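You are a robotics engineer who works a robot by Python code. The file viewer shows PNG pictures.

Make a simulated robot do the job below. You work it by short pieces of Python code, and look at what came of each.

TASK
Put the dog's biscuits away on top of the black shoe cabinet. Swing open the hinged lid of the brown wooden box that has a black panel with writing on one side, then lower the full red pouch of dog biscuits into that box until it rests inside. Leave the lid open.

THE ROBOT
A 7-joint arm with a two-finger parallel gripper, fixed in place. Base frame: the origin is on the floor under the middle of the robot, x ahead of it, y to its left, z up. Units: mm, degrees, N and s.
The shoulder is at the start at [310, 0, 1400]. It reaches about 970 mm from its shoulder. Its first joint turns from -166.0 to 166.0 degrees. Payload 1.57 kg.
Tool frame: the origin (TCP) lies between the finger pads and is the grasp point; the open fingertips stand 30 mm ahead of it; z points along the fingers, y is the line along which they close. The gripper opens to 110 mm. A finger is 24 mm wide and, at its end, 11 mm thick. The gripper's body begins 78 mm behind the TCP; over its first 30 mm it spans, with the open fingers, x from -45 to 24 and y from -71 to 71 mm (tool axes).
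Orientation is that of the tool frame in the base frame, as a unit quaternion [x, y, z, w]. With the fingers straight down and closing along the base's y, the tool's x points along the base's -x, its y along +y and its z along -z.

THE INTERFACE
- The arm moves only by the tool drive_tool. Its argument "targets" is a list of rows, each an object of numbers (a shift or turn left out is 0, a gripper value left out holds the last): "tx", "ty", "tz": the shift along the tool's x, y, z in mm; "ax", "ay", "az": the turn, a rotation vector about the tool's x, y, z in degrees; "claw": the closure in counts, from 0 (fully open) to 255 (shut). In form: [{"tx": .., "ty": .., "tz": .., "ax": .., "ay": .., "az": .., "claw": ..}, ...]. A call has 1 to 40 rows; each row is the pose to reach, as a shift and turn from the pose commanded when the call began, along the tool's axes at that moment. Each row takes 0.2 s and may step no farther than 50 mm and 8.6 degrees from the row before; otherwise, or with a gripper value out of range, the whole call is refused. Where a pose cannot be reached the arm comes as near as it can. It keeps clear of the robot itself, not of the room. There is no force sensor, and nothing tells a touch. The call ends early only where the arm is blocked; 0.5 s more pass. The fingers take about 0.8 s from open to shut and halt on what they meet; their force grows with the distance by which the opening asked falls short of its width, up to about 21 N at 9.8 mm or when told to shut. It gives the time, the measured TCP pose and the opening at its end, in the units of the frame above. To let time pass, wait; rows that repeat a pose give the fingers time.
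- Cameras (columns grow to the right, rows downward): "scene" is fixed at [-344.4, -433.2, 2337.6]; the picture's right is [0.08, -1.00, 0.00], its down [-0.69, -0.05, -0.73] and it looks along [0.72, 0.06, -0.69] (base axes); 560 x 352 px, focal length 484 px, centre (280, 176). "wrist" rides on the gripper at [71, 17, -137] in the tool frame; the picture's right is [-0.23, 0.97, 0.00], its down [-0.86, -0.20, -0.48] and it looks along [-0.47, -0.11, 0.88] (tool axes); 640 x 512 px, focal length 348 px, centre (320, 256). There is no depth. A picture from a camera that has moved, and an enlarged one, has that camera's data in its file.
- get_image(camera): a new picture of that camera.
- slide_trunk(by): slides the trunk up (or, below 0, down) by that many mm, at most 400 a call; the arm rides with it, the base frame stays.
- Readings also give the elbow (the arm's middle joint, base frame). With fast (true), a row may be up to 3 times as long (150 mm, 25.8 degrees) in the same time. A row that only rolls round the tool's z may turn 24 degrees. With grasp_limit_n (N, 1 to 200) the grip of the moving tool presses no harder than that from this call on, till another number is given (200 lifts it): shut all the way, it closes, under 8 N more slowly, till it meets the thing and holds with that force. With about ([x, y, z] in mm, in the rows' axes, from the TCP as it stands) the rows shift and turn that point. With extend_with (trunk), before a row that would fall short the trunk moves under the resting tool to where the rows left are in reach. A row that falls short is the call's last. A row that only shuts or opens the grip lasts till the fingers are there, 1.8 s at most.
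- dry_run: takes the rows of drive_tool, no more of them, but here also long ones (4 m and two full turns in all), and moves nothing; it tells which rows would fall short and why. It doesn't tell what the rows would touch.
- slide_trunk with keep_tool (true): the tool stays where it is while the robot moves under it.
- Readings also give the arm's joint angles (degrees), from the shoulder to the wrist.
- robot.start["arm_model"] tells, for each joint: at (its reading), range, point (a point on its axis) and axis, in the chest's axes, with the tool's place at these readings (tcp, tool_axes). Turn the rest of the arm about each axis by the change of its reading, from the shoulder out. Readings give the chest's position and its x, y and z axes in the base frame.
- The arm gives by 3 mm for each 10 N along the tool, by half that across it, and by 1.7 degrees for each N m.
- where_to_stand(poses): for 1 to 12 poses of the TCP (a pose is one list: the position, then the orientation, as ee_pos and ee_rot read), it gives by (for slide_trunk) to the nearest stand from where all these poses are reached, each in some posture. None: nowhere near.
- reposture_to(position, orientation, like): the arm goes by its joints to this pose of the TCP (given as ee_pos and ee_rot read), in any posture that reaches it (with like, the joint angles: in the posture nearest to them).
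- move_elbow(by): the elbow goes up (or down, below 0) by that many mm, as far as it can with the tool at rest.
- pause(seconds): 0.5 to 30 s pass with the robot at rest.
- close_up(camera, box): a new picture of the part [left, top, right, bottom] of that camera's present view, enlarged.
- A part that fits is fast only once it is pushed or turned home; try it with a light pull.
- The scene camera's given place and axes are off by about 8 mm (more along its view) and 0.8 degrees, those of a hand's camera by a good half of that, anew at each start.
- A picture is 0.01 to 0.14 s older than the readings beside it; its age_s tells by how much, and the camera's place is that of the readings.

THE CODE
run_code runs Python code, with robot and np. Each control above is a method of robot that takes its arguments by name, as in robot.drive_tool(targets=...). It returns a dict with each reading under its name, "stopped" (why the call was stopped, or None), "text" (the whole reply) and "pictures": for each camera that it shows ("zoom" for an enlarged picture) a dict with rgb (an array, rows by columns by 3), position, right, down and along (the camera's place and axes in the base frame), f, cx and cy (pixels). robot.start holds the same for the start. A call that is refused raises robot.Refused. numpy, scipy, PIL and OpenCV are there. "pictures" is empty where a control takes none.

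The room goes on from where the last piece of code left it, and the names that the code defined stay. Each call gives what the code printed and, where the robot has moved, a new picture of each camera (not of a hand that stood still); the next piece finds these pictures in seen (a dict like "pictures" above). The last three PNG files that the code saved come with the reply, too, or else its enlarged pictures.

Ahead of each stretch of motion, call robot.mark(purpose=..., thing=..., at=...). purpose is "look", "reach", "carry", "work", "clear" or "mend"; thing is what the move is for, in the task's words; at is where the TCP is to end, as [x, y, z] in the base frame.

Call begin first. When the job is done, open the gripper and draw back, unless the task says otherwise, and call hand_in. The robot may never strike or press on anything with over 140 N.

Request:
begin()

```text
The code runs in /workdir/runs/start0.
time_s: 0.0
ee_pos: [829.5, 110.4, 1356.5]
ee_rot: [-0.001, 1.0, 0.0, 0.001]
grip_width: 109.9
joint angles: [31.9, 107.0, -77.9, 89.3, -72.8, 101.8, -119.0]
elbow: [635.7, -162.7, 1518.6]
trunk travel left (down, up): [-575.0, 35.0]
chest position: [311.4, 0.0, 1400.3]
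chest axes: [[1.0, 0.0, -0.0007], [0.0, 1.0, 0.0], [0.0007, 0.0, 1.0]]
at 0 s; pictures: scene, wrist
```

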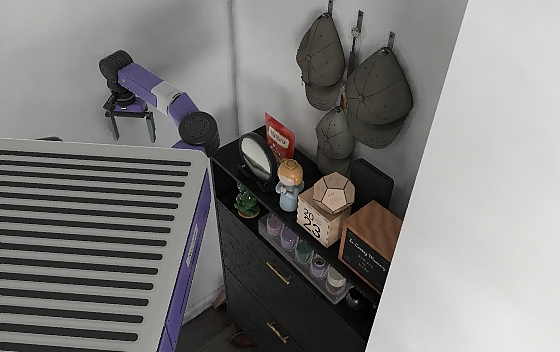

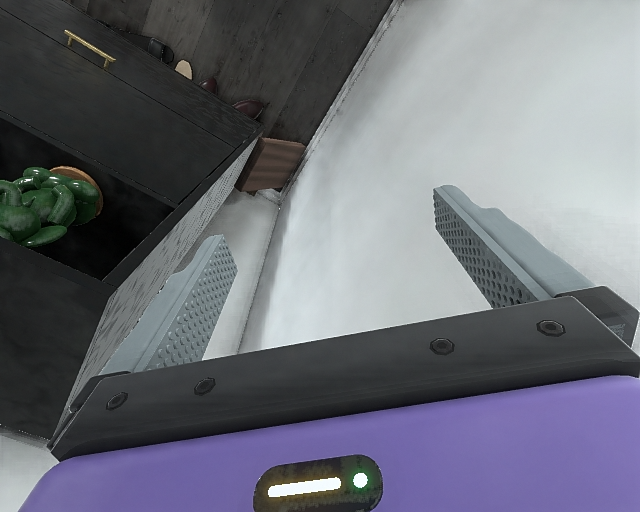

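```python
import pprint
from PIL import Image
s=robot.start
pprint.pprint({k:v for k,v in s.items() if k not in('pictures',)})
for c,p in s['pictures'].items():
    print(c,{k:v for k,v in p.items() if k!='rgb'})
def save(p,name,scale=1):
    im=Image.fromarray(p['rgb'])
    if scale!=1: im=im.resize((im.width*scale,im.height*scale),Image.LANCZOS)
    im.save(name)
Z={}
for n,b in dict(all=[200,90,420,310],box=[320,185,420,295],pouch=[230,100,320,200]).items():
    r=robot.close_up(camera='scene',box=b)
    Z[n]=r['pictures']['zoom']
    print(n,Z[n]['rgb'].shape,{k:v for k,v in Z[n].items() if k!='rgb'})
    save(Z[n],n+'.png')
```

```text
{'arm_model': {'at': [31.92, 107.01, -77.9, 89.31, -72.75, 101.77, -119.01],
               'axis': [[0.0007, 0.0, -1.0],
                        [-0.5288, -0.8488, -0.0004],
                        [0.8114, -0.5056, 0.2932],
                        [-0.3544, -0.0267, 0.9347],
                        [0.4745, 0.8562, 0.2044],
                        [-0.8746, 0.4849, -0.0005],
                        [0.0006, 0.0001, -1.0]],
               'point': [[-1.1, -0.1, 101.0],
                         [-1.0, -0.1, 1.0],
                         [91.9, -58.0, 34.6],
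                         [326.3, -160.2, 120.5],
                         [408.3, -87.1, 153.7],
                         [517.5, 109.9, 200.7],
                         [517.5, 109.9, 130.7]],
               'range': [[-164.0, 164.0],
                         [-84.0, 124.0],
                         [-147.0, 147.0],
                         [2.0, 147.0],
                         [-164.0, 164.0],
                         [-115.0, 115.0],
                         [-172.0, 172.0]],
               'slides': [False, False, False, False, False, False, False],
               'tcp': [517.6, 109.9, -42.3],
               'tool_axes': [[-1.0, -0.0001, -0.0006],
                             [-0.0001, 1.0, 0.0001],
                             [0.0006, 0.0001, -1.0]]},
 'chest axes': [[1.0, 0.0, -0.0007], [0.0, 1.0, 0.0], [0.0007, 0.0, 1.0]],
 'chest position': [311.4, 0.0, 1400.3],
 'ee_pos': [829.5, 110.4, 1356.5],
 'ee_rot': [-0.001, 1.0, 0.0, 0.001],
 'elbow': [635.7, -162.7, 1518.6],
 'grip_width': 109.9,
 'joint angles': [31.9, 107.0, -77.9, 89.3, -72.8, 101.8, -119.0],
 'stopped': None,
 'text': 'time_s: 0.0\n'
         'ee_pos: [829.5, 110.4, 1356.5]\n'
         'ee_rot: [-0.001, 1.0, 0.0, 0.001]\n'
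         'grip_width: 109.9\n'
         'joint angles: [31.9, 107.0, -77.9, 89.3, -72.8, 101.8, -119.0]\n'
         'elbow: [635.7, -162.7, 1518.6]\n'
         'trunk travel left (down, up): [-575.0, 35.0]\n'
         'chest position: [311.4, 0.0, 1400.3]\n'
         'chest axes: [[1.0, 0.0, -0.0007], [0.0, 1.0, 0.0], [0.0007, 0.0, '
         '1.0]]',
 'time_s': 0.0,
 'trunk travel left (down, up)': [-575.0, 35.0]}
scene {'position': array([-344.4, -433.2, 2337.6]), 'right': array([ 0.0793, -0.9968,  0.    ]), 'down': array([-0.6861, -0.0546, -0.7255]), 'along': array([ 0.7232,  0.0576, -0.6882]), 'f': 483.6, 'cx': 280.0, 'cy': 176.0, 'age_s': 0.09}
wrist {'position': array([ 759. ,  126.8, 1491.4]), 'right': array([ 2.287e-01,  9.735e-01, -2.000e-04]), 'down': array([ 0.8561, -0.201 ,  0.4761]), 'along': array([ 0.4635, -0.109 , -0.8794]), 'f': 347.6, 'cx': 320.0, 'cy': 256.0, 'age_s': 0.037}
all (352, 560, 3) {'position': array([-344.4, -433.2, 2337.6]), 'right': array([ 0.0793, -0.9968,  0.    ]), 'down': array([-0.6861, -0.0546, -0.7255]), 'along': array([ 0.7232,  0.0576, -0.6882]), 'f': 773.7, 'cx': 232.0, 'cy': 137.6, 'age_s': 0.09}
box (352, 560, 3) {'position': array([-344.4, -433.2, 2337.6]), 'right': array([ 0.0793, -0.9968,  0.    ]), 'down': array([-0.6861, -0.0546, -0.7255]), 'along': array([ 0.7232,  0.0576, -0.6882]), 'f': 1547.4, 'cx': -8.0, 'cy': -28.8, 'age_s': 0.09}
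pouch (352, 560, 3) {'position': array([-344.4, -433.2, 2337.6]), 'right': array([ 0.0793, -0.9968,  0.    ]), 'down': array([-0.6861, -0.0546, -0.7255]), 'along': array([ 0.7232,  0.0576, -0.6882]), 'f': 1702.1, 'cx': 297.6, 'cy': 267.5, 'age_s': 0.09}
at 0 s; pictures: all.png, box.png, pouch.png
```

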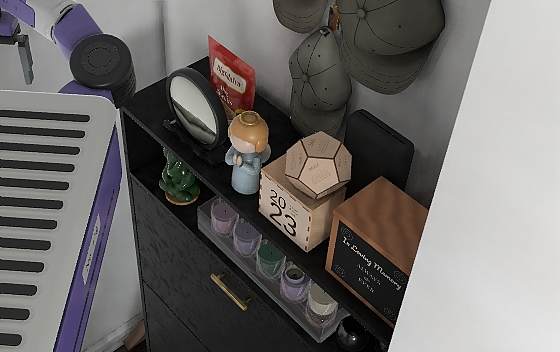

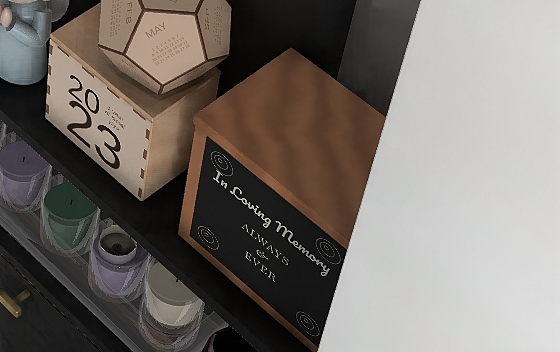

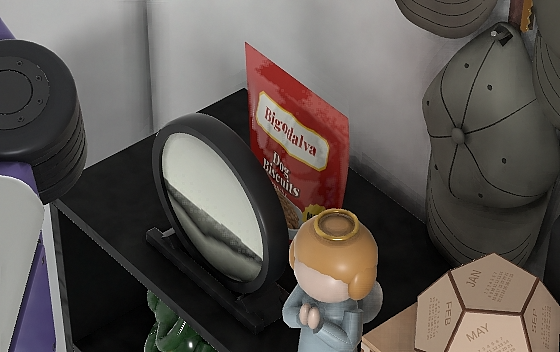

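```python
def zoom(cam,b,name,scale=2):
    r=robot.close_up(camera=cam,box=b)
    p=r['pictures']['zoom']; Z[name]=p
    save(p,name+'.png',scale)
    return p
def ray(p,u,v):
    d=p['along']+p['right']*(u-p['cx'])/p['f']+p['down']*(v-p['cy'])/p['f']
    return np.array(p['position'],float),d/np.linalg.norm(d)
def proj(p,X):
    d=np.asarray(X,float)-p['position']
    z=d@p['along']
    return np.stack([p['cx']+p['f']*(d@p['right'])/z,p['cy']+p['f']*(d@p['down'])/z],-1)
def onz(p,u,v,z):
    o,d=ray(p,u,v); return o+d*(z-o[2])/d[2]
def tri(*obs):
    A=np.zeros((3,3));b=np.zeros(3)
    rs=[ray(*o) for o in obs]
    for o,d in rs:
        M=np.eye(3)-np.outer(d,d);A+=M;b+=M@o
    X=np.linalg.solve(A,b)
    return X,[float(np.linalg.norm(np.cross(X-o,d))) for o,d in rs]
def bright(p,name,g=0.55,scale=2):
    a=(255*(p['rgb']/255.)**g).astype(np.uint8)
    im=Image.fromarray(a); im.resize((im.width*scale,im.height*scale),Image.LANCZOS).save(name)
np.set_printoptions(precision=1,suppress=True)
bright(zoom('scene',[190,100,330,200],'a'),'a.png')
bright(zoom('scene',[190,180,400,352],'b'),'b.png')
bright(robot.start['pictures']['wrist'],'c.png')
```

```text
at 0 s; pictures: a.png, b.png, c.png
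```

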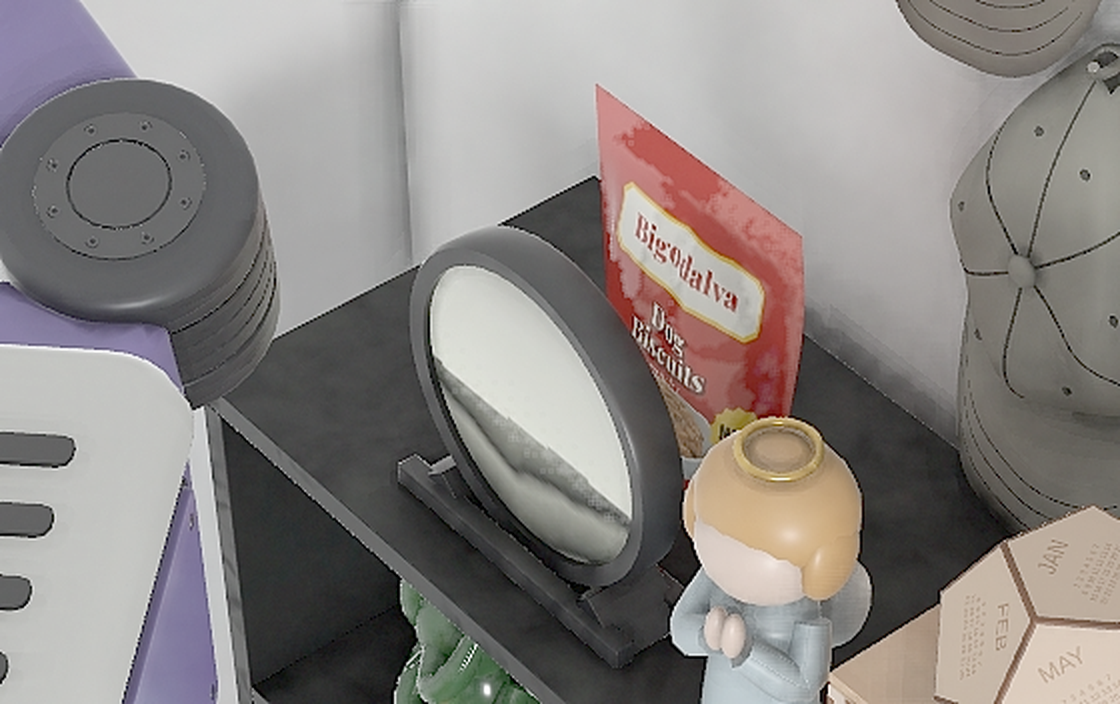

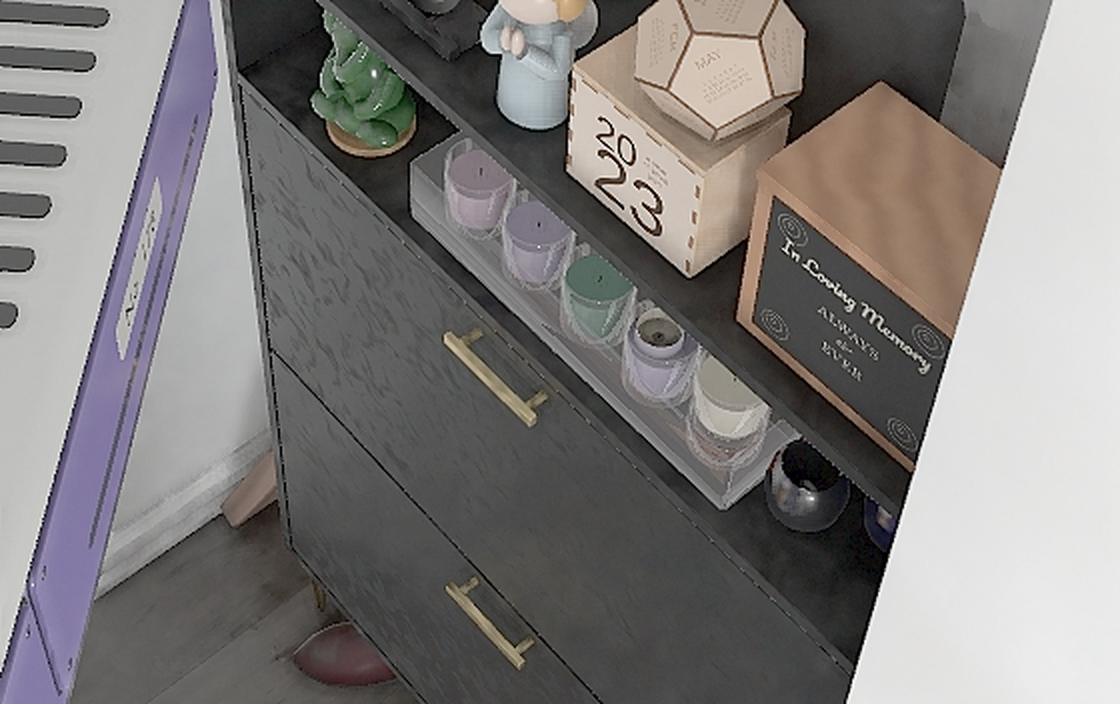

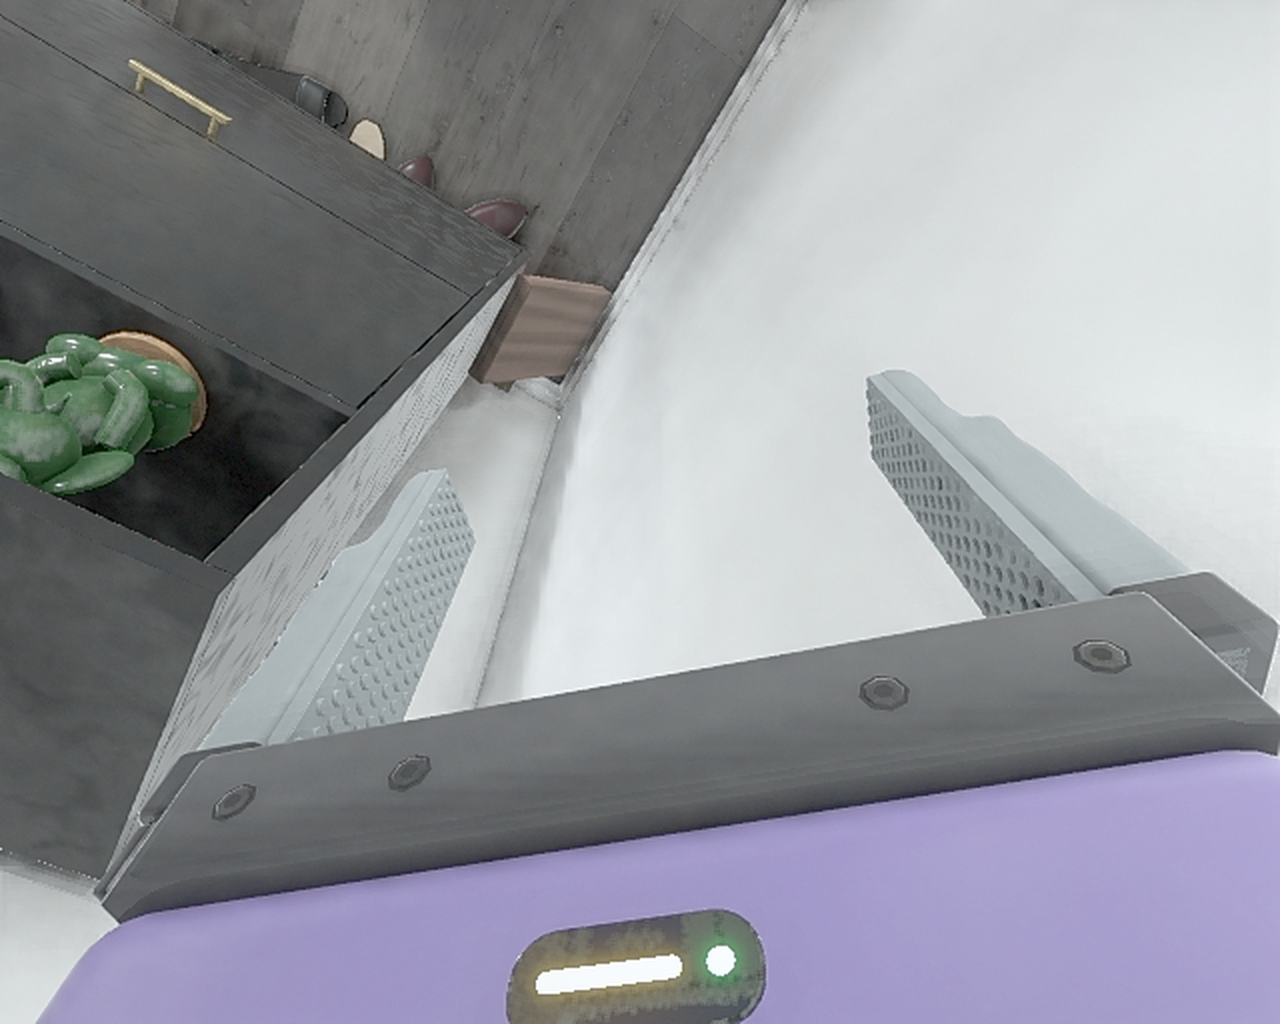

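```python
W0=robot.start['pictures']['wrist']; S0=robot.start['pictures']['scene']
def h(p,u,v): return (p,u/2,v/2)
print('top back left',tri(h(W0,97,888),h(Z['a'],594,177)))
print('top front left',tri(h(W0,232,575),h(Z['a'],207,393)))
print('shelf',tri(h(W0,351,417),h(Z['b'],241,75)))
print('bottom',tri(h(W0,527,255),h(Z['b'],290,548)))
print('drawerline',tri(h(W0,470,295),h(Z['b'],272,350)))
print('handle l',tri(h(W0,231,121),h(Z['b'],448,585)))
print('handle r',tri(h(W0,130,62),h(Z['b'],522,665)))
```

```text
top back left (array([1061.4, -264.9, 1246.4]), [4.9394728128696626, 4.939472812869548])
top front left (array([ 887.6,  -90.3, 1236.8]), [4.781319728364099, 4.781319728364052])
shelf (array([ 877.2, -102.5, 1044.5]), [0.9756148101099318, 0.9756148101100751])
bottom (array([884. , -94.9, 232.1]), [10.21146921767923, 10.211469217678976])
drawerline (array([ 871.4, -103.7,  640.8]), [5.747492657853723, 5.747492657853527])
handle l (array([ 638.1, -309.6,  602.7]), [4.7157676848013095, 4.715767684801446])
handle r (array([ 562.5, -387.2,  602.2]), [5.476249231723701, 5.4762492317238385])
at 0 s; pictures: none, as the robot has not moved
```

```python
zt=1240
for n,(u,v) in dict(fl=(207,393),bl=(594,177),front2=(560,700),back2=(958,455),mirL=(398,481),mirF=(619,668)).items():
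    print(n,onz(Z['a'],u/2,v/2,zt))
for n,(u,v) in dict(front=(905,510),front1=(320,0),boxFLbot=(737,320),boxFRbot=(912,472),calFL=(567,170),calFR=(689,278),angel=(535,130)).items():
    print(n,onz(Z['b'],u/2,v/2,zt))
bright(zoom('scene',[330,190,410,290],'d'),'d.png',0.7)
bright(zoom('scene',[330,190,400,245],'e'),'e.png',0.7)
bright(zoom('scene',[290,0,480,210],'f'),'f.png',0.6)
```

```text
fl [ 890.6  -92.1 1240. ]
bl [1077.8 -263.5 1240. ]
front2 [ 697.5 -287.3 1240. ]
back2 [ 874.5 -460.1 1240. ]
mirL [ 834.8 -194.6 1240. ]
mirF [ 719.4 -311.5 1240. ]
front [ 349.4 -634.5 1240. ]
front1 [ 778.7 -200.6 1240. ]
boxFLbot [ 488.9 -530.2 1240. ]
boxFRbot [ 377.6 -640.9 1240. ]
calFL [ 615.1 -407.1 1240. ]
calFR [ 522.5 -497.2 1240. ]
angel [ 652.7 -381.1 1240. ]
at 0 s; pictures: d.png, e.png, f.png
```

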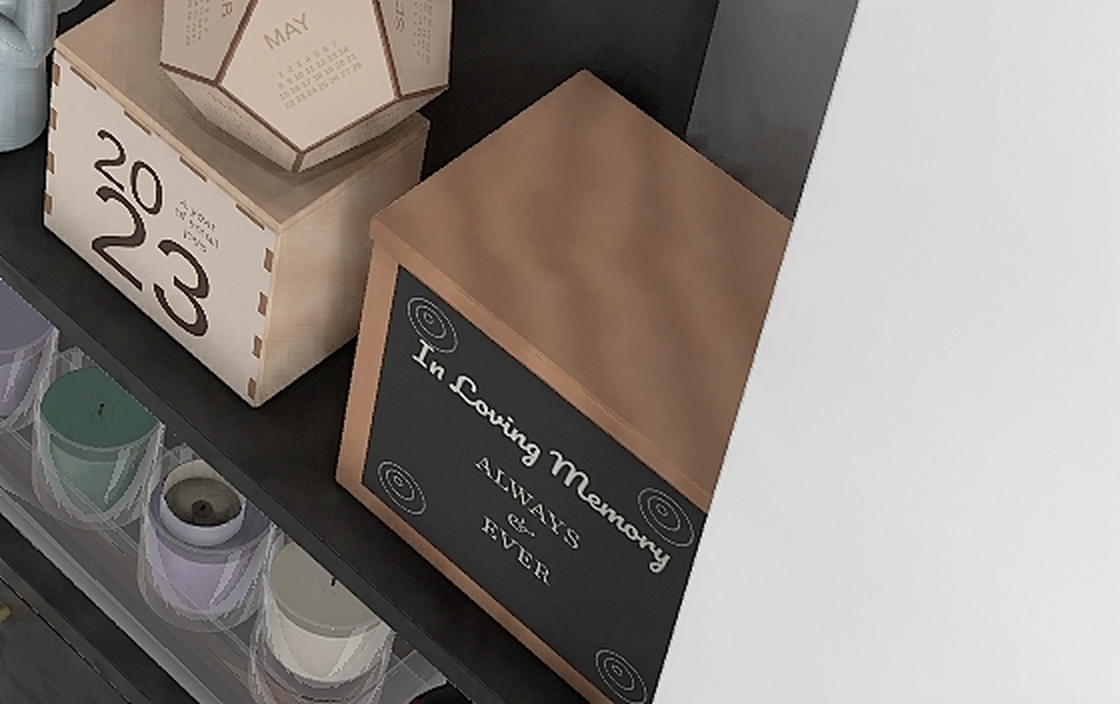

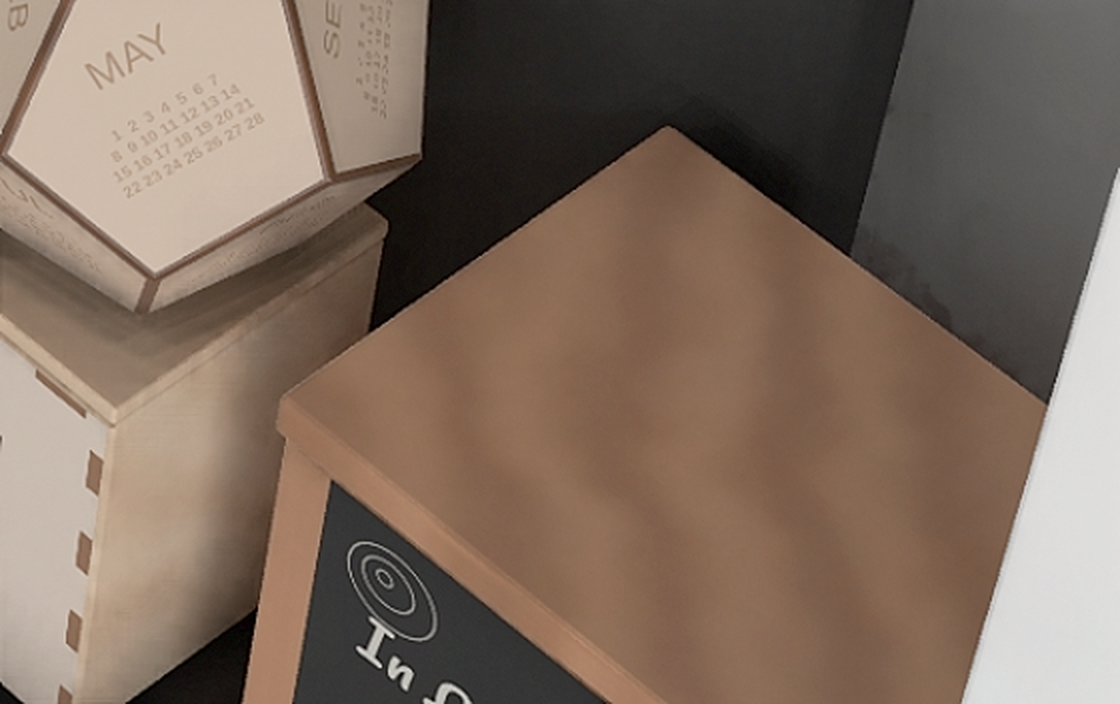

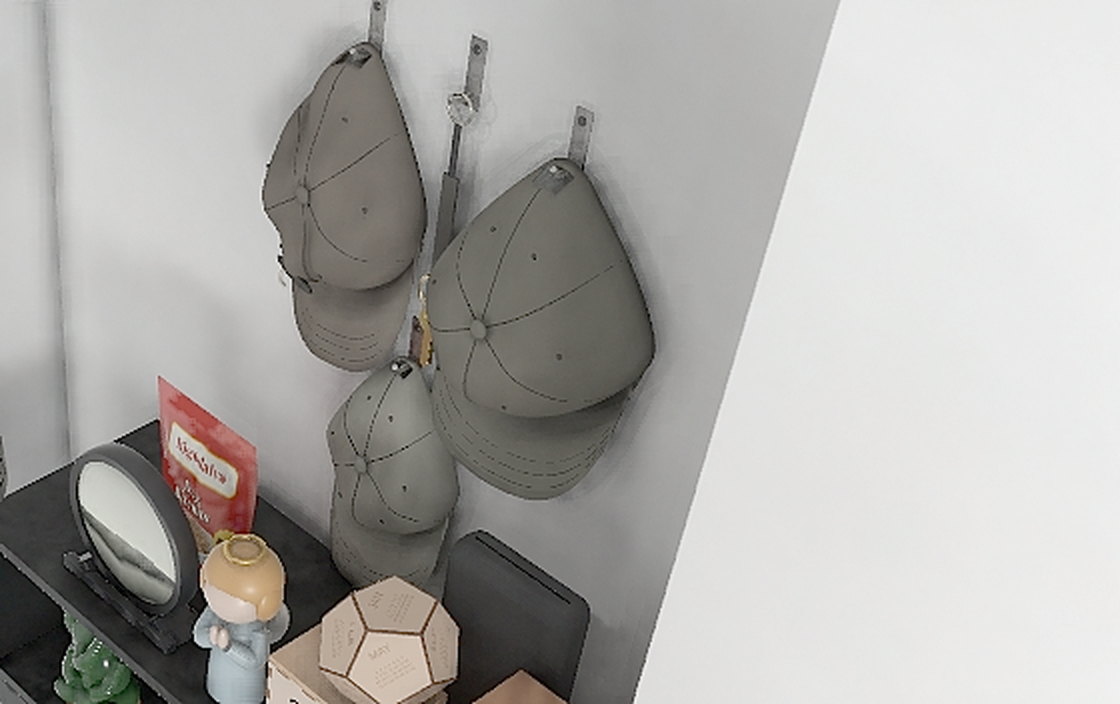

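```python
O=np.array([889.,-91.,0]); ea=np.array([-0.706,-0.708,0]); ea/=np.linalg.norm(ea); eb=np.array([-ea[1],ea[0],0]); ez=np.array([0,0,1.])
C=np.stack([ea,eb,ez],1)
def toC(X): return (np.asarray(X,float)-O)@C
def toB(c): return O+np.asarray(c,float)@C.T
def onb(p,u,v,b):
    o,d=ray(p,u,v); oc=toC(o); dc=d@C; return oc+dc*(b-oc[1])/dc[1]
def ona(p,u,v,a):
    o,d=ray(p,u,v); oc=toC(o); dc=d@C; return oc+dc*(a-oc[0])/dc[0]
print(eb)
d=Z['d']
FLb=toC(onz(d,337/2,479/2,1240));print('FL bottom',FLb, toC(onz(d,606/2,703/2,1240)))
for n,(u,v) in dict(lidtopFL=(373,219),lidbotFL=(370,237),bodytop=(374,243),lidtopR=(715,490),lidbotR=(710,512),panelTL=(399,264),panelBL=(362,482),sw1=(431,323),sw2=(666,515),sw3=(400,487),sw4=(620,675)).items():
    print(n,onb(d,u/2,v/2,FLb[1]))
zl=onb(d,373/2,219/2,FLb[1]-3)[2]
for n,(u,v) in dict(FL=(373,219),BL=(585,68),B2=(792,219),F2=(715,490)).items(): print(n,toC(onz(d,u/2,v/2,zl)))
print('cal',toC(onz(d,256/2,408/2,1240)),toC(onz(d,45/2,227/2,1240)))
bb=toC(onz(d,256/2,408/2,1240))[1]
print(onb(d,277/2,226/2,bb)); zc=onb(d,277/2,226/2,bb)[2]
print(toC(onz(d,429/2,120/2,zc)))
for b in (120,140,160,180,200):
    print(b,onb(Z['a'],597/2,85/2,b),onb(Z['a'],802/2,236/2,b))
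print('cab',[toC(onz(Z['a'],u/2,v/2,1240)) for u,v in [(207,393),(594,177),(560,700),(958,455),(398,481),(619,668)]])
print('shoulder',toC([310,0,1400]),'tcp',toC(s['ee_pos']),'cam',toC(S0['position']))
print('wall edge rays',[ (toC(ray(S0,u,v)[0]),ray(S0,u,v)[1]@C) for u,v in [(468,0),(365,351)]])
```

```text
[ 0.7 -0.7  0. ]
FL bottom [ 593.3   27.4 1240. ] [ 731.8   29.9 1240. ]
lidtopFL [ 593.6   27.4 1396.5]
lidbotFL [ 593.3   27.4 1386.2]
bodytop [ 595.5   27.4 1384.8]
lidtopR [ 754.3   27.4 1397. ]
lidbotR [ 754.6   27.4 1384.9]
panelTL [ 608.2   27.4 1384.3]
panelBL [ 605.8   27.4 1250.7]
sw1 [ 626.6   27.4 1367.6]
sw2 [ 738.6   27.4 1366.6]
sw3 [ 624.3   27.4 1266.3]
sw4 [ 736.1   27.4 1265.8]
FL [ 595.9   24.4 1400.8]
BL [ 595.3  140.5 1400.8]
B2 [ 695.1  140.3 1400.8]
F2 [ 755.8   24.7 1400.8]
cal [ 547.1   27.8 1240. ] [ 419.6   27.6 1240. ]
[ 547.8   27.8 1352.4]
[ 547.5  112.3 1352.4]
120 [ 164.4  120.  1460. ] [ 298.4  120.  1457.3]
140 [ 139.1  140.  1436.7] [ 276.7  140.  1433.9]
160 [ 113.9  160.  1413.3] [ 255.   160.  1410.5]
180 [  88.7  180.  1390. ] [ 233.3  180.  1387.1]
200 [  63.4  200.  1366.7] [ 211.7  200.  1363.7]
cab [array([  -0.4,    1.9, 1240. ]), array([ -11.2,  255.5, 1240. ]), array([ 274.2,    3. , 1240. ]), array([ 271.6,  250.3, 1240. ]), array([ 111.6,   34.8, 1240. ]), array([ 275.9,   35.6, 1240. ])]
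shoulder [ 344.4 -474.2 1400. ] tcp [-100.6 -184.3 1356.5] cam [1113.2 -631.7 2337.6]
wall edge rays [(array([1113.2, -631.7, 2337.6]), array([-0.4,  0.8, -0.4])), (array([1113.2, -631.7, 2337.6]), array([-0.2,  0.4, -0.9]))]
at 0 s; pictures: none, as the robot has not moved
```

```python
f=Z['f']
for n,(u,v),b in [('hook1',(377,5),262),('hook2',(478,45),262),('hook3',(582,120),262),('hook4',(415,322),262),
    ('cap1btn',(303,195),170),('cap1btn',(303,195),140),('cap1brim',(355,370),250),('cap1R',(427,215),255),('cap1L',(263,200),220),
    ('cap3btn',(477,330),170),('cap3btn',(477,330),140),('cap3brim',(540,498),250),('cap3R',(655,350),255),
    ('cap4btn',(361,466),170),('cap4L',(328,430),220),('cap4R',(459,480),255),('blackTL',(478,531),240),('blackTR',(588,600),240)]:
    print(n,onb(f,u/2,v/2,b))
from scipy.spatial.transform import Rotation as Rot, Slerp
from scipy.optimize import least_squares
am=s['arm_model']
AX=np.array(am['axis']);AX/=np.linalg.norm(AX,axis=1)[:,None];PT=np.array(am['point']);AT=np.array(am['at']);RG=np.array(am['range'])
def fk(q,chest=np.array([311.4,0,1400.3])):
    R=np.eye(3);t=np.zeros(3);pts=[]
    for i in range(7):
        pts.append(R@PT[i]+t+chest)
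        Ri=Rot.from_rotvec(AX[i]*np.radians(q[i]-AT[i])).as_matrix()
        t=t+R@(PT[i]-Ri@PT[i]);R=R@Ri
    return R@np.array(am['tcp'])+t+chest, R@np.array(am['tool_axes']).T, np.array(pts)
print(fk(AT)); print(toC(fk(AT)[2])); print(fk(np.zeros(7)))
```

```text
hook1 [ 269.2  262.  1802.4]
hook2 [ 373.9  262.  1807. ]
hook3 [ 476.5  262.  1787.6]
hook4 [ 341.2  262.  1547. ]
cap1btn [ 291.1  170.  1681.5]
cap1btn [ 321.9  140.  1706.1]
cap1brim [ 286.6  250.  1472.5]
cap1R [ 348.1  255.  1656.6]
cap1L [ 190.5  220.  1614.3]
cap3btn [ 481.3  170.  1652.6]
cap3btn [ 505.   140.  1678.2]
cap3brim [ 507.8  250.  1463.2]
cap3R [ 579.6  255.  1648.4]
cap4btn [ 377.1  170.  1459. ]
cap4L [ 286.6  220.  1419.2]
cap4R [ 417.1  255.  1422.9]
blackTL [ 457.3  240.  1398.5]
blackTR [ 579.7  240.  1404.1]
(array([ 829. ,  109.9, 1358. ]), array([[-1., -0.,  0.],
       [-0.,  1.,  0.],
       [-0.,  0., -1.]]), array([[ 310.3,   -0.1, 1501.3],
       [ 310.4,   -0.1, 1401.3],
       [ 403.3,  -58. , 1434.9],
       [ 637.7, -160.2, 1520.8],
       [ 719.7,  -87.1, 1554. ],
       [ 828.9,  109.9, 1601. ],
       [ 828.9,  109.9, 1531. ]]))
[[ 344.3 -474.  1501.3]
 [ 344.2 -473.9 1401.3]
 [ 319.6 -367.2 1434.9]
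 [ 226.4 -129.1 1520.8]
 [ 116.8 -122.6 1554. ]
 [ -99.8 -184.4 1601. ]
 [ -99.8 -184.4 1531. ]]
(array([311.3,  -0. , 438.4]), array([[-1.,  0.,  0.],
       [ 0.,  1.,  0.],
       [-0.,  0., -1.]]), array([[ 310.3,   -0.1, 1501.3],
       [ 310.4,   -0.1, 1401.3],
       [ 310.5,   -0.1, 1286.8],
       [ 348.8,   -0. , 1019.8],
       [ 310.9,   -0. ,  911.5],
       [ 311.1,   -0. ,  681.4],
       [ 311.2,   -0. ,  611.4]]))
at 0 s; pictures: none, as the robot has not moved
```

```python
state={'p':np.array(s['ee_pos']),'R':Rot.from_quat(s['ee_rot']).as_matrix(),'q':np.array(s['joint angles']),'chest':np.array(s['chest position'])}
def ori(z,x):
    z=np.array(z,float);z/=np.linalg.norm(z);x=np.array(x,float);x-=z*(x@z);x/=np.linalg.norm(x)
    return C@np.stack([x,np.cross(z,x),z],1)
def pitchB(deg):  # x=-a, z = +b pitched down by deg
    t=np.radians(deg);return ori([0,np.cos(t),-np.sin(t)],[-1,0,0])
def rows_for(poses,claws=None,p0=None,R0=None):
    p0=state['p'] if p0 is None else p0;R0=state['R'] if R0 is None else R0
    rows=[]
    for i,(p,R) in enumerate(poses):
        t=R0.T@(p-p0);a=Rot.from_matrix(R0.T@R).as_rotvec(degrees=True)
        r=dict(tx=float(t[0]),ty=float(t[1]),tz=float(t[2]),ax=float(a[0]),ay=float(a[1]),az=float(a[2]))
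        if claws is not None and claws[i] is not None: r['claw']=float(claws[i])
        rows.append(r)
    return rows
def ik(p,R,q0,chest=None,w=0.02):
    chest=state['chest'] if chest is None else chest
    def res(q):
        P,RR,_=fk(q,chest)
        return np.r_[P-p,Rot.from_matrix(RR.T@R).as_rotvec(degrees=True)*3,w*(q-q0)]
    r=least_squares(res,np.clip(q0,RG[:,0]+.1,RG[:,1]-.1),bounds=(RG[:,0],RG[:,1]))
    return r.x,np.linalg.norm(r.fun[:6])
def interp(p0,R0,p1,R1,n):
    sl=Slerp([0,1],Rot.from_matrix([R0,R1]))
    return [(p0+(p1-p0)*t,sl(t).as_matrix()) for t in np.linspace(0,1,n+1)[1:]]
pL=toB([681,-80,1420]);RL=pitchB(10)
path=interp(state['p'],state['R'],pL,RL,20)
q=state['q']
for p,R in path:
    q,e=ik(p,R,q);P=toC(fk(q)[2])
    print(toC(p),q,round(e,1),'elb',P[3],'wr',P[5],'cam along',(R@np.array([-.47,-.11,.88]))@C)
print(robot.dry_run(targets=rows_for(path)))
```

```text
[ -61.5 -179.1 1359.7] [  40.6  106.7  -74.5  100.3  -73.9   98.  -111.3] 0.0 elb [ 280.2 -115.3 1521.2] wr [ -42.5 -188.3 1601.8] cam along [-0.3  0.5 -0.8]
[ -22.4 -173.9 1362.8] [  48.9  106.2  -70.8  109.9  -75.3   95.1 -104.4] 0.0 elb [ 333.8 -109.4 1519.8] wr [  14.3 -193.6 1602.2] cam along [-0.3  0.5 -0.8]
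[  16.6 -168.7 1366. ] [ 57.1 105.1 -67.1 118.3 -77.   92.8 -98.4] 0.0 elb [ 386.7 -110.2 1515.3] wr [  69.8 -200.4 1601. ] cam along [-0.3  0.6 -0.8]
[  55.7 -163.5 1369.2] [ 65.1 103.4 -63.2 125.8 -78.8  91.2 -93.2] 0.0 elb [ 438.8 -117.6 1506.9] wr [ 123.6 -208.4 1598.1] cam along [-0.3  0.6 -0.7]
[  94.8 -158.3 1372.4] [ 73.  101.1 -59.3 132.4 -80.6  90.2 -89. ] 0.0 elb [ 489.6 -131.4 1494.1] wr [ 175.6 -217.6 1593.7] cam along [-0.3  0.7 -0.7]
[ 133.9 -153.  1375.5] [ 80.8  98.1 -55.4 138.1 -82.3  89.6 -85.9] 0.0 elb [ 538.3 -151.8 1476.5] wr [ 225.6 -227.6 1587.9] cam along [-0.3  0.7 -0.6]
[ 173.  -147.8 1378.7] [ 88.5  94.3 -51.6 142.8 -83.7  89.2 -84. ] 0.0 elb [ 583.5 -178.9 1453.6] wr [ 273.3 -238.2 1580.8] cam along [-0.3  0.8 -0.6]
[ 212.  -142.6 1381.9] [ 96.   89.8 -48.1 146.5 -84.8  89.  -83.5] 0.0 elb [ 623.5 -212.3 1425.5] wr [ 318.6 -249.2 1572.5] cam along [-0.2  0.8 -0.5]
[ 251.1 -137.4 1385.1] [104.2  86.4 -46.1 147.  -83.8  87.2 -85.9] 6.8 elb [ 659.  -254.9 1403.6] wr [ 361.9 -250.5 1570. ] cam along [-0.2  0.9 -0.5]
[ 290.2 -132.2 1388.2] [113.2  83.4 -45.5 147.  -82.9  83.7 -89.1] 11.9 elb [ 689.3 -307.5 1383.6] wr [ 405.9 -254.4 1564.7] cam along [-0.2  0.9 -0.4]
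[ 329.3 -127.  1391.4] [122.5  80.3 -46.1 147.  -82.8  79.3 -92.3] 13.4 elb [ 709.9 -364.9 1363. ] wr [ 447.7 -263.4 1555.2] cam along [-0.1  0.9 -0.4]
[ 368.4 -121.7 1394.6] [130.9  77.  -47.4 147.  -83.7  75.1 -94.6] 11.9 elb [ 718.9 -419.3 1340.3] wr [ 484.9 -276.4 1542.3] cam along [-0.   0.9 -0.4]
[ 407.4 -116.5 1397.8] [137.8  73.1 -48.7 147.  -85.8  72.  -95.7] 7.7 elb [ 717.5 -463.8 1314.2] wr [ 515.8 -291.3 1527.5] cam along [ 0.   0.9 -0.3]
[ 446.5 -111.3 1401. ] [142.6  68.4 -49.2 147.  -89.3  70.7 -95.2] 1.5 elb [ 708.6 -494.1 1283.5] wr [ 539.9 -306.2 1512. ] cam along [ 0.1  1.  -0.3]
[ 485.6 -106.1 1404.1] [145.9  64.3 -49.4 145.2 -91.6  69.8 -95.3] 0.0 elb [ 697.6 -513.2 1257.8] wr [ 566.3 -314.  1500.7] cam along [ 0.1  1.  -0.3]
[ 524.7 -100.9 1407.3] [148.3  61.  -49.5 142.5 -93.7  68.8 -95.1] 0.0 elb [ 687.1 -525.5 1237.6] wr [ 592.4 -318.7 1491. ] cam along [ 0.2  0.9 -0.3]
[ 563.8  -95.7 1410.5] [149.8  58.3 -49.3 139.6 -96.1  67.6 -94.1] 0.0 elb [ 678.  -532.6 1221.9] wr [ 616.7 -321.7 1482.1] cam along [ 0.3  0.9 -0.3]
[ 602.8  -90.4 1413.7] [150.6  56.3 -49.  136.6 -98.9  66.1 -92.3] 0.0 elb [ 670.9 -535.5 1210.1] wr [ 639.4 -322.9 1474.3] cam along [ 0.3  0.9 -0.3]
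[ 641.9  -85.2 1416.8] [ 150.7   54.8  -48.4  133.3 -102.1   64.6  -89.7] 0.0 elb [ 666.  -535.  1201.9] wr [ 660.7 -322.1 1467.6] cam along [ 0.4  0.9 -0.3]
[ 681.  -80. 1420.] [ 150.2   53.8  -47.6  129.9 -105.8   63.   -86.4] 0.0 elb [ 663.3 -531.6 1196.6] wr [ 681.  -319.3 1462.2] cam along [ 0.5  0.8 -0.3]
{'stopped': None, 'text': 'would fall short: row 9, 10, 11, 12, 13, 14, 15, 16, 17, 18, 19, 20 (row 9: joint 4 at its end (1 is at the shoulder); short by 30.0 mm and 6.0 degrees; another posture of the arm reaches the last pose; with extend_with the robot looks for a place from which the rows are in reach)', 'would fall short': 'row 9, 10, 11, 12, 13, 14, 15, 16, 17, 18, 19, 20 (row 9: joint 4 at its end (1 is at the shoulder); short by 30.0 mm and 6.0 degrees; another posture of the arm reaches the last pose; with extend_with the robot looks for a place from which the rows are in reach)', 'pictures': {}}
at 0 s; pictures: scene, wrist
```

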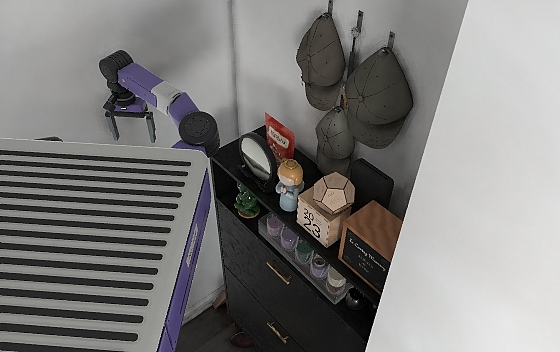

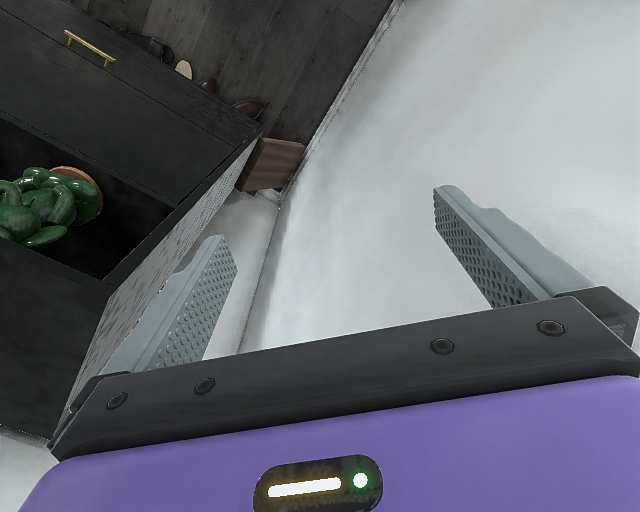

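```python
def bez(ctrl,t):
    c=[np.asarray(x,float) for x in ctrl]
    while len(c)>1: c=[c[i]*(1-t)+c[i+1]*t for i in range(len(c)-1)]
    return c[0]
def ease(n,r=0.25):
    t=(np.arange(n)+.5)/n; v=np.minimum(1,np.minimum(t,1-t)/r) if r>0 else np.ones(n)
    return np.cumsum(v)/v.sum()
def bpath(ctrl,Rs,n,r=0.25,ts=None):
    sl=Slerp(ts if ts is not None else np.linspace(0,1,len(Rs)),Rot.from_matrix(Rs))
    return [(bez(ctrl,t),sl(min(t,1)).as_matrix()) for t in ease(n,r)]
def steps(path):
    pp=[(state['p'],state['R'])]+path
    return max(np.linalg.norm(b[0]-a[0]) for a,b in zip(pp,pp[1:])),max(np.degrees(Rot.from_matrix(a[1].T@b[1]).magnitude()) for a,b in zip(pp,pp[1:]))
def show(path,every=1):
    q=state['q']
    for i,(p,R) in enumerate(path):
        q,e=ik(p,R,q);P=toC(fk(q,state['chest'])[2])
        if i%every==0 or i==len(path)-1: print(toC(p),q.round(),round(e,1),'elb',P[3].round(),'wr',P[5].round())
    print('steps',steps(path)); print(robot.dry_run(targets=rows_for(path))['text'])
def wcam(p,R):
    r=np.array([-0.2287,0.9735,0]);dn=np.array([-.8561,-.201,-.4761]);al=np.array([-.4635,-.109,.8794])
    return dict(position=p+R@np.array([71,17,-137.]),right=R@r,down=R@dn,along=R@al,f=347.6,cx=320,cy=256)
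boxpts=toB([[594,25,1397],[768,25,1397],[768,141,1397],[594,141,1397],[594,27,1240],[768,27,1240]])
p1=toB([570,-50,1500]);R1=pitchB(35)
path=bpath([state['p'],toB([100,-60,1520]),toB([380,-20,1560]),p1],[state['R'],R1],24)
show(path,2)
print(proj(wcam(p1,R1),boxpts))
```

```text
[ -97.8 -182.6 1358.8] [  32.  107.  -78.   90.  -73.  102. -119.] 0.0 elb [ 230. -128. 1521.] wr [ -96. -183. 1602.]
[ -75.1 -169.2 1376.3] [  37.  108.  -75.   93.  -72.  101. -115.] 0.0 elb [ 261. -123. 1530.] wr [ -64. -175. 1619.]
[ -28.  -144.5 1408.3] [  47.  110.  -70.   99.  -72.   99. -108.] 0.0 elb [ 323. -119. 1545.] wr [   1. -161. 1649.]
[  43.  -113.8 1447.5] [  61.  111.  -62.  106.  -72.   98. -100.] 0.0 elb [ 409. -128. 1554.] wr [  95. -152. 1682.]
[ 120.2  -87.6 1479.7] [ 75. 110. -54. 112. -73.  97. -93.] 0.0 elb [ 492. -154. 1551.] wr [ 188. -151. 1704.]
[ 199.   -67.3 1503.4] [ 87. 107. -47. 116. -74.  97. -87.] 0.0 elb [ 564. -190. 1537.] wr [ 275. -159. 1715.]
[ 278.2  -52.7 1518.7] [ 98. 103. -42. 119. -77.  97. -81.] 0.0 elb [ 622. -234. 1513.] wr [ 355. -174. 1715.]
[ 356.3  -43.9 1525.8] [108.  98. -38. 121. -81.  96. -76.] 0.0 elb [ 665. -281. 1484.] wr [ 424. -191. 1707.]
[ 431.9  -40.5 1524.9] [116.  93. -36. 123. -86.  96. -70.] 0.0 elb [ 695. -327. 1450.] wr [ 483. -211. 1690.]
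[ 500.7  -42.4 1516.8] [122.  88. -35. 124. -92.  95. -64.] 0.0 elb [ 712. -368. 1416.] wr [ 530. -230. 1668.]
[ 545.8  -46.6 1507. ] [126.  84. -36. 125. -97.  95. -60.] 0.0 elb [ 719. -393. 1392.] wr [ 557. -242. 1650.]
[ 567.4  -49.6 1500.8] [128.  82. -36. 126. -99.  95. -58.] 0.0 elb [ 721. -405. 1379.] wr [ 569. -248. 1641.]
[ 570.  -50. 1500.] [128.  82. -36. 126. -99.  95. -57.] 0.0 elb [ 721. -406. 1378.] wr [ 570. -249. 1639.]
steps (np.float64(44.92571524526925), np.float64(7.793958199444377))
would fall short: row 16, 17, 18, 19, 20, 21, 22, 23, 24 (row 16: the arm would meet the robot's body; short by 9.0 mm and 2.0 degrees; another posture of the arm reaches the last pose; with extend_with the robot looks for a place from which the rows are in reach)
[[276.  218.9]
 [324.6 372.1]
 [375.7 304.7]
 [349.2 169.2]
 [171.  211.5]
 [228.2 334. ]]
at 0 s; pictures: scene, wrist
```

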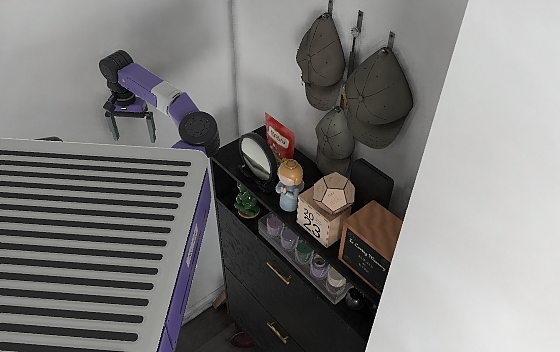

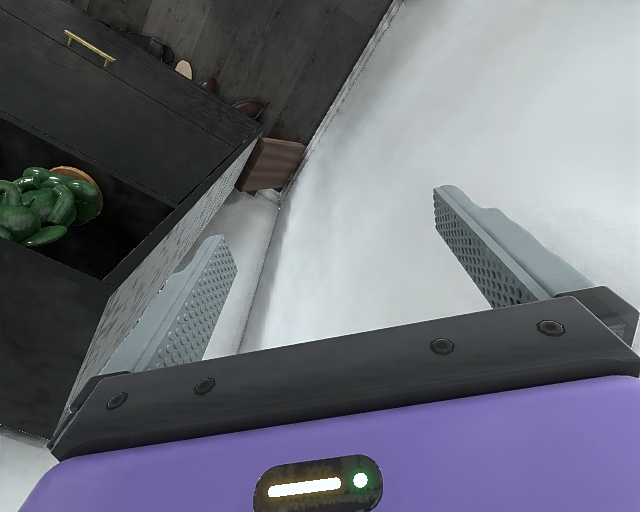

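```python
for z in (1500,1600,1700,1800,1900,2000):
    print(z,onz(S0,208,150,z),onz(S0,0,139,z),onz(S0,158,352,z))
bright(zoom('scene',[0,30,300,352],'g'),'g.png',0.7)
rng=np.random.default_rng(0)
def allik(p,R,n=150,chest=None):
    out=[]
    for k in range(n):
        q0=rng.uniform(RG[:,0],RG[:,1]);q,e=ik(p,R,q0,chest,w=0.001)
        if e<1: out.append(q)
    return out
pl=toB([660,-10,1440]);Rl=pitchB(12)
sol=allik(pl,Rl)
sol.sort(key=lambda q:np.abs(q-state['q']).max())
for q in sol[:60]:
    P=fk(q)[2];print(q.round(),'elbC',toC(P[3]).round(),'elbB',P[3].round())
```

```text
1500 [ 621.  -163.6 1500. ] [ 621.7  412.6 1500. ] [  54.5 -178.8 1500. ]
1600 [ 505.8 -195.8 1600. ] [ 506.4  311.7 1600. ] [   6.9 -209.2 1600. ]
1700 [ 390.5 -228.  1700. ] [ 391.   210.7 1700. ] [ -40.7 -239.6 1700. ]
1800 [ 275.3 -260.2 1800. ] [ 275.7  109.7 1800. ] [ -88.4 -269.9 1800. ]
1900 [ 160.  -292.4 1900. ] [ 160.3    8.7 1900. ] [-136.  -300.3 1900. ]
2000 [  44.7 -324.5 2000. ] [  45.   -92.3 2000. ] [-183.6 -330.7 2000. ]
[ 103.   46.   -4.  126. -125.   94.  -95.] elbC [ 597. -313. 1162.] elbB [ 246. -293. 1162.]
[ 100.   46.   -1.  126. -126.   96.  -97.] elbC [ 590. -303. 1162.] elbB [ 258. -295. 1162.]
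[  88.   47.   13.  126. -132.  104. -103.] elbC [ 557. -258. 1166.] elbB [ 313. -303. 1166.]
[ 126.   51.  -31.  126. -118.   78.  -85.] elbC [ 655. -404. 1188.] elbB [ 141. -270. 1188.]
[ 138.   59.  -46.  126. -115.   65.  -78.] elbC [ 686. -464. 1229.] elbB [  76. -250. 1229.]
[ 143.   64.  -53.  126. -113.   58.  -75.] elbC [ 699. -493. 1257.] elbB [  47. -238. 1257.]
[ 143.   65.  -54.  126. -113.   58.  -75.] elbC [ 700. -495. 1260.] elbB [  44. -237. 1260.]
[  70.   53.   34.  126. -142.  115. -115.] elbC [ 502. -192. 1194.] elbB [ 399. -311. 1194.]
[  70.   53.   34.  126. -142.  115. -115.] elbC [ 502. -192. 1194.] elbB [ 399. -311. 1194.]
[  70.   53.   34.  126. -142.  115. -115.] elbC [ 502. -192. 1194.] elbB [ 399. -311. 1194.]
[  70.   53.   34.  126. -142.  115. -115.] elbC [ 502. -192. 1194.] elbB [ 399. -311. 1194.]
[  70.   53.   34.  126. -142.  115. -115.] elbC [ 502. -192. 1194.] elbB [ 399. -311. 1194.]
[ 149.   74.  -62.  126. -112.   47.  -69.] elbC [ 713. -533. 1312.] elbB [   8. -219. 1312.]
[ 156.   90.  -74.  126. -114.   30.  -57.] elbC [ 714. -574. 1409.] elbB [ -22. -192. 1409.]
[ 157.   95.  -78.  126. -117.   24.  -52.] elbC [ 710. -581. 1441.] elbB [ -24. -184. 1441.]
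[ 158.   99.  -80.  126. -120.   20.  -46.] elbC [ 706. -584. 1467.] elbB [ -23. -178. 1467.]
[ 158.  124.  -96.  126.  -42.  -12. -110.] elbC [ 652. -566. 1611.] elbB [  28. -153. 1611.]
[ 158.  105.  -84.  126. -129.   15.  -34.] elbC [ 697. -586. 1501.] elbB [ -18. -171. 1501.]
[ 158.  105.  -84.  126. -131.   14.  -31.] elbC [ 696. -586. 1507.] elbB [ -17. -170. 1507.]
[ 159.  109.  -87.  126. -142.   12.  -18.] elbC [ 689. -585. 1528.] elbB [ -12. -166. 1528.]
[ 159.  111.  -88.  126. -153.   10.   -6.] elbC [ 684. -584. 1541.] elbB [  -7. -163. 1541.]
[ 159.  116.  -91.  126.   -1.   -9. -155.] elbC [ 673. -579. 1568.] elbB [   4. -159. 1568.]
[ 159.  113.  -89.  126. -164.    9.    6.] elbC [ 680. -582. 1553.] elbB [  -3. -161. 1553.]
[ 159.  114.  -90.  126.   14.   -9. -172.] elbC [ 679. -582. 1555.] elbB [  -2. -161. 1555.]
[ 159.  114.  -90.  126.   14.   -9. -172.] elbC [ 679. -582. 1555.] elbB [  -2. -161. 1555.]
[-109.  -52. -147.  126. -141.  114. -115.] elbC [ 505. -196. 1192.] elbB [ 394. -310. 1192.]
[-109.  -52. -147.  126. -141.  114. -115.] elbC [ 505. -196. 1192.] elbB [ 394. -310. 1192.]
[-110.  -53. -146.  126. -142.  115. -115.] elbC [ 502. -192. 1194.] elbB [ 399. -311. 1194.]
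[ -27.  -81.  112.  126. -112.   39.  -64.] elbC [ 716. -555. 1355.] elbB [ -10. -206. 1355.]
[ -28.  -81.  112.  126. -112.   39.  -64.] elbC [ 716. -554. 1353.] elbB [  -9. -207. 1353.]
[ -26.  -84.  110.  126. -113.   36.  -62.] elbC [ 716. -563. 1374.] elbB [ -15. -201. 1374.]
[ -28.  -79.  114.  126. -112.   41.  -66.] elbC [ 715. -549. 1342.] elbB [  -5. -210. 1342.]
[ -32.  -72.  119.  126. -112.   49.  -70.] elbC [ 711. -526. 1301.] elbB [  15. -223. 1301.]
[101.  46.  -2. 126.  54. -96.  84.] elbC [ 593. -307. 1162.] elbB [ 253. -294. 1162.]
[102.  46.  -3. 126.  54. -95.  84.] elbC [ 594. -308. 1162.] elbB [ 251. -294. 1162.]
[  88.   47.   13.  126.   49. -104.   77.] elbC [ 558. -260. 1166.] elbB [ 311. -303. 1166.]
[ -39.  -63.  129.  126. -114.   60.  -76.] elbC [ 695. -484. 1248.] elbB [  56. -242. 1248.]
[  40.  124.   96.  126.  -47. -106.  -29.] elbC [ 356. -153. 1611.] elbB [ 529. -235. 1611.]
[  40.  124.   96.  126.  -47. -106.  -29.] elbC [ 356. -153. 1611.] elbB [ 529. -235. 1611.]
[  40.  124.   96.  126.  -47. -106.  -29.] elbC [ 356. -153. 1611.] elbB [ 529. -235. 1611.]
[112.  47. -15. 126.  58. -88.  89.] elbC [ 620. -347. 1167.] elbB [ 206. -285. 1167.]
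[  81.   48.   21.  126.   45. -108.   73.] elbC [ 538. -235. 1173.] elbB [ 343. -306. 1173.]
[118.  48. -22. 126.  60. -84.  92.] elbC [ 636. -372. 1174.] elbB [ 176. -279. 1174.]
[  78.   49.   25.  126.   43. -110.   71.] elbC [ 527. -222. 1178.] elbB [ 360. -308. 1178.]
[122.  50. -27. 126.  61. -81.  93.] elbC [ 646. -389. 1181.] elbB [ 157. -274. 1181.]
[123.  50. -28. 126.  61. -80.  94.] elbC [ 648. -391. 1182.] elbB [ 155. -273. 1182.]
[158. 123. -96. 126. 141.  12.  66.] elbC [ 654. -568. 1606.] elbB [  25. -153. 1606.]
[125.  51. -31. 126.  62. -78.  95.] elbC [ 654. -402. 1187.] elbB [ 143. -270. 1187.]
[126.  52. -32. 126.  62. -77.  95.] elbC [ 656. -406. 1189.] elbB [ 138. -269. 1189.]
[128.  52. -34. 126.  62. -76.  96.] elbC [ 660. -413. 1193.] elbB [ 130. -267. 1193.]
[  40.  114.   90.  126.  -40. -114.  -20.] elbC [ 350. -123. 1556.] elbB [ 555. -252. 1556.]
[-109.  -52. -147.  126.   39. -114.   65.] elbC [ 505. -196. 1192.] elbB [ 394. -310. 1192.]
[-109.  -52. -147.  126.   39. -114.   65.] elbC [ 505. -196. 1192.] elbB [ 394. -310. 1192.]
[-109.  -52. -147.  126.   39. -114.   65.] elbC [ 505. -196. 1192.] elbB [ 394. -310. 1192.]
[-110.  -53. -146.  126.   38. -115.   65.] elbC [ 502. -192. 1194.] elbB [ 399. -310. 1194.]
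[  70.   52.   34.  126.   38. -115.   65.] elbC [ 502. -192. 1194.] elbB [ 399. -311. 1194.]
[  70.   52.   34.  126.   38. -115.   65.] elbC [ 502. -192. 1194.] elbB [ 399. -311. 1194.]
[-110.  -53. -146.  126.   38. -115.   65.] elbC [ 502. -192. 1194.] elbB [ 399. -310. 1194.]
[  70.   52.   34.  126.   38. -115.   65.] elbC [ 502. -192. 1194.] elbB [ 399. -311. 1194.]
[-110.  -53. -146.  126.   38. -115.   65.] elbC [ 502. -192. 1194.] elbB [ 399. -310. 1194.]
at 0 s; pictures: g.png
```

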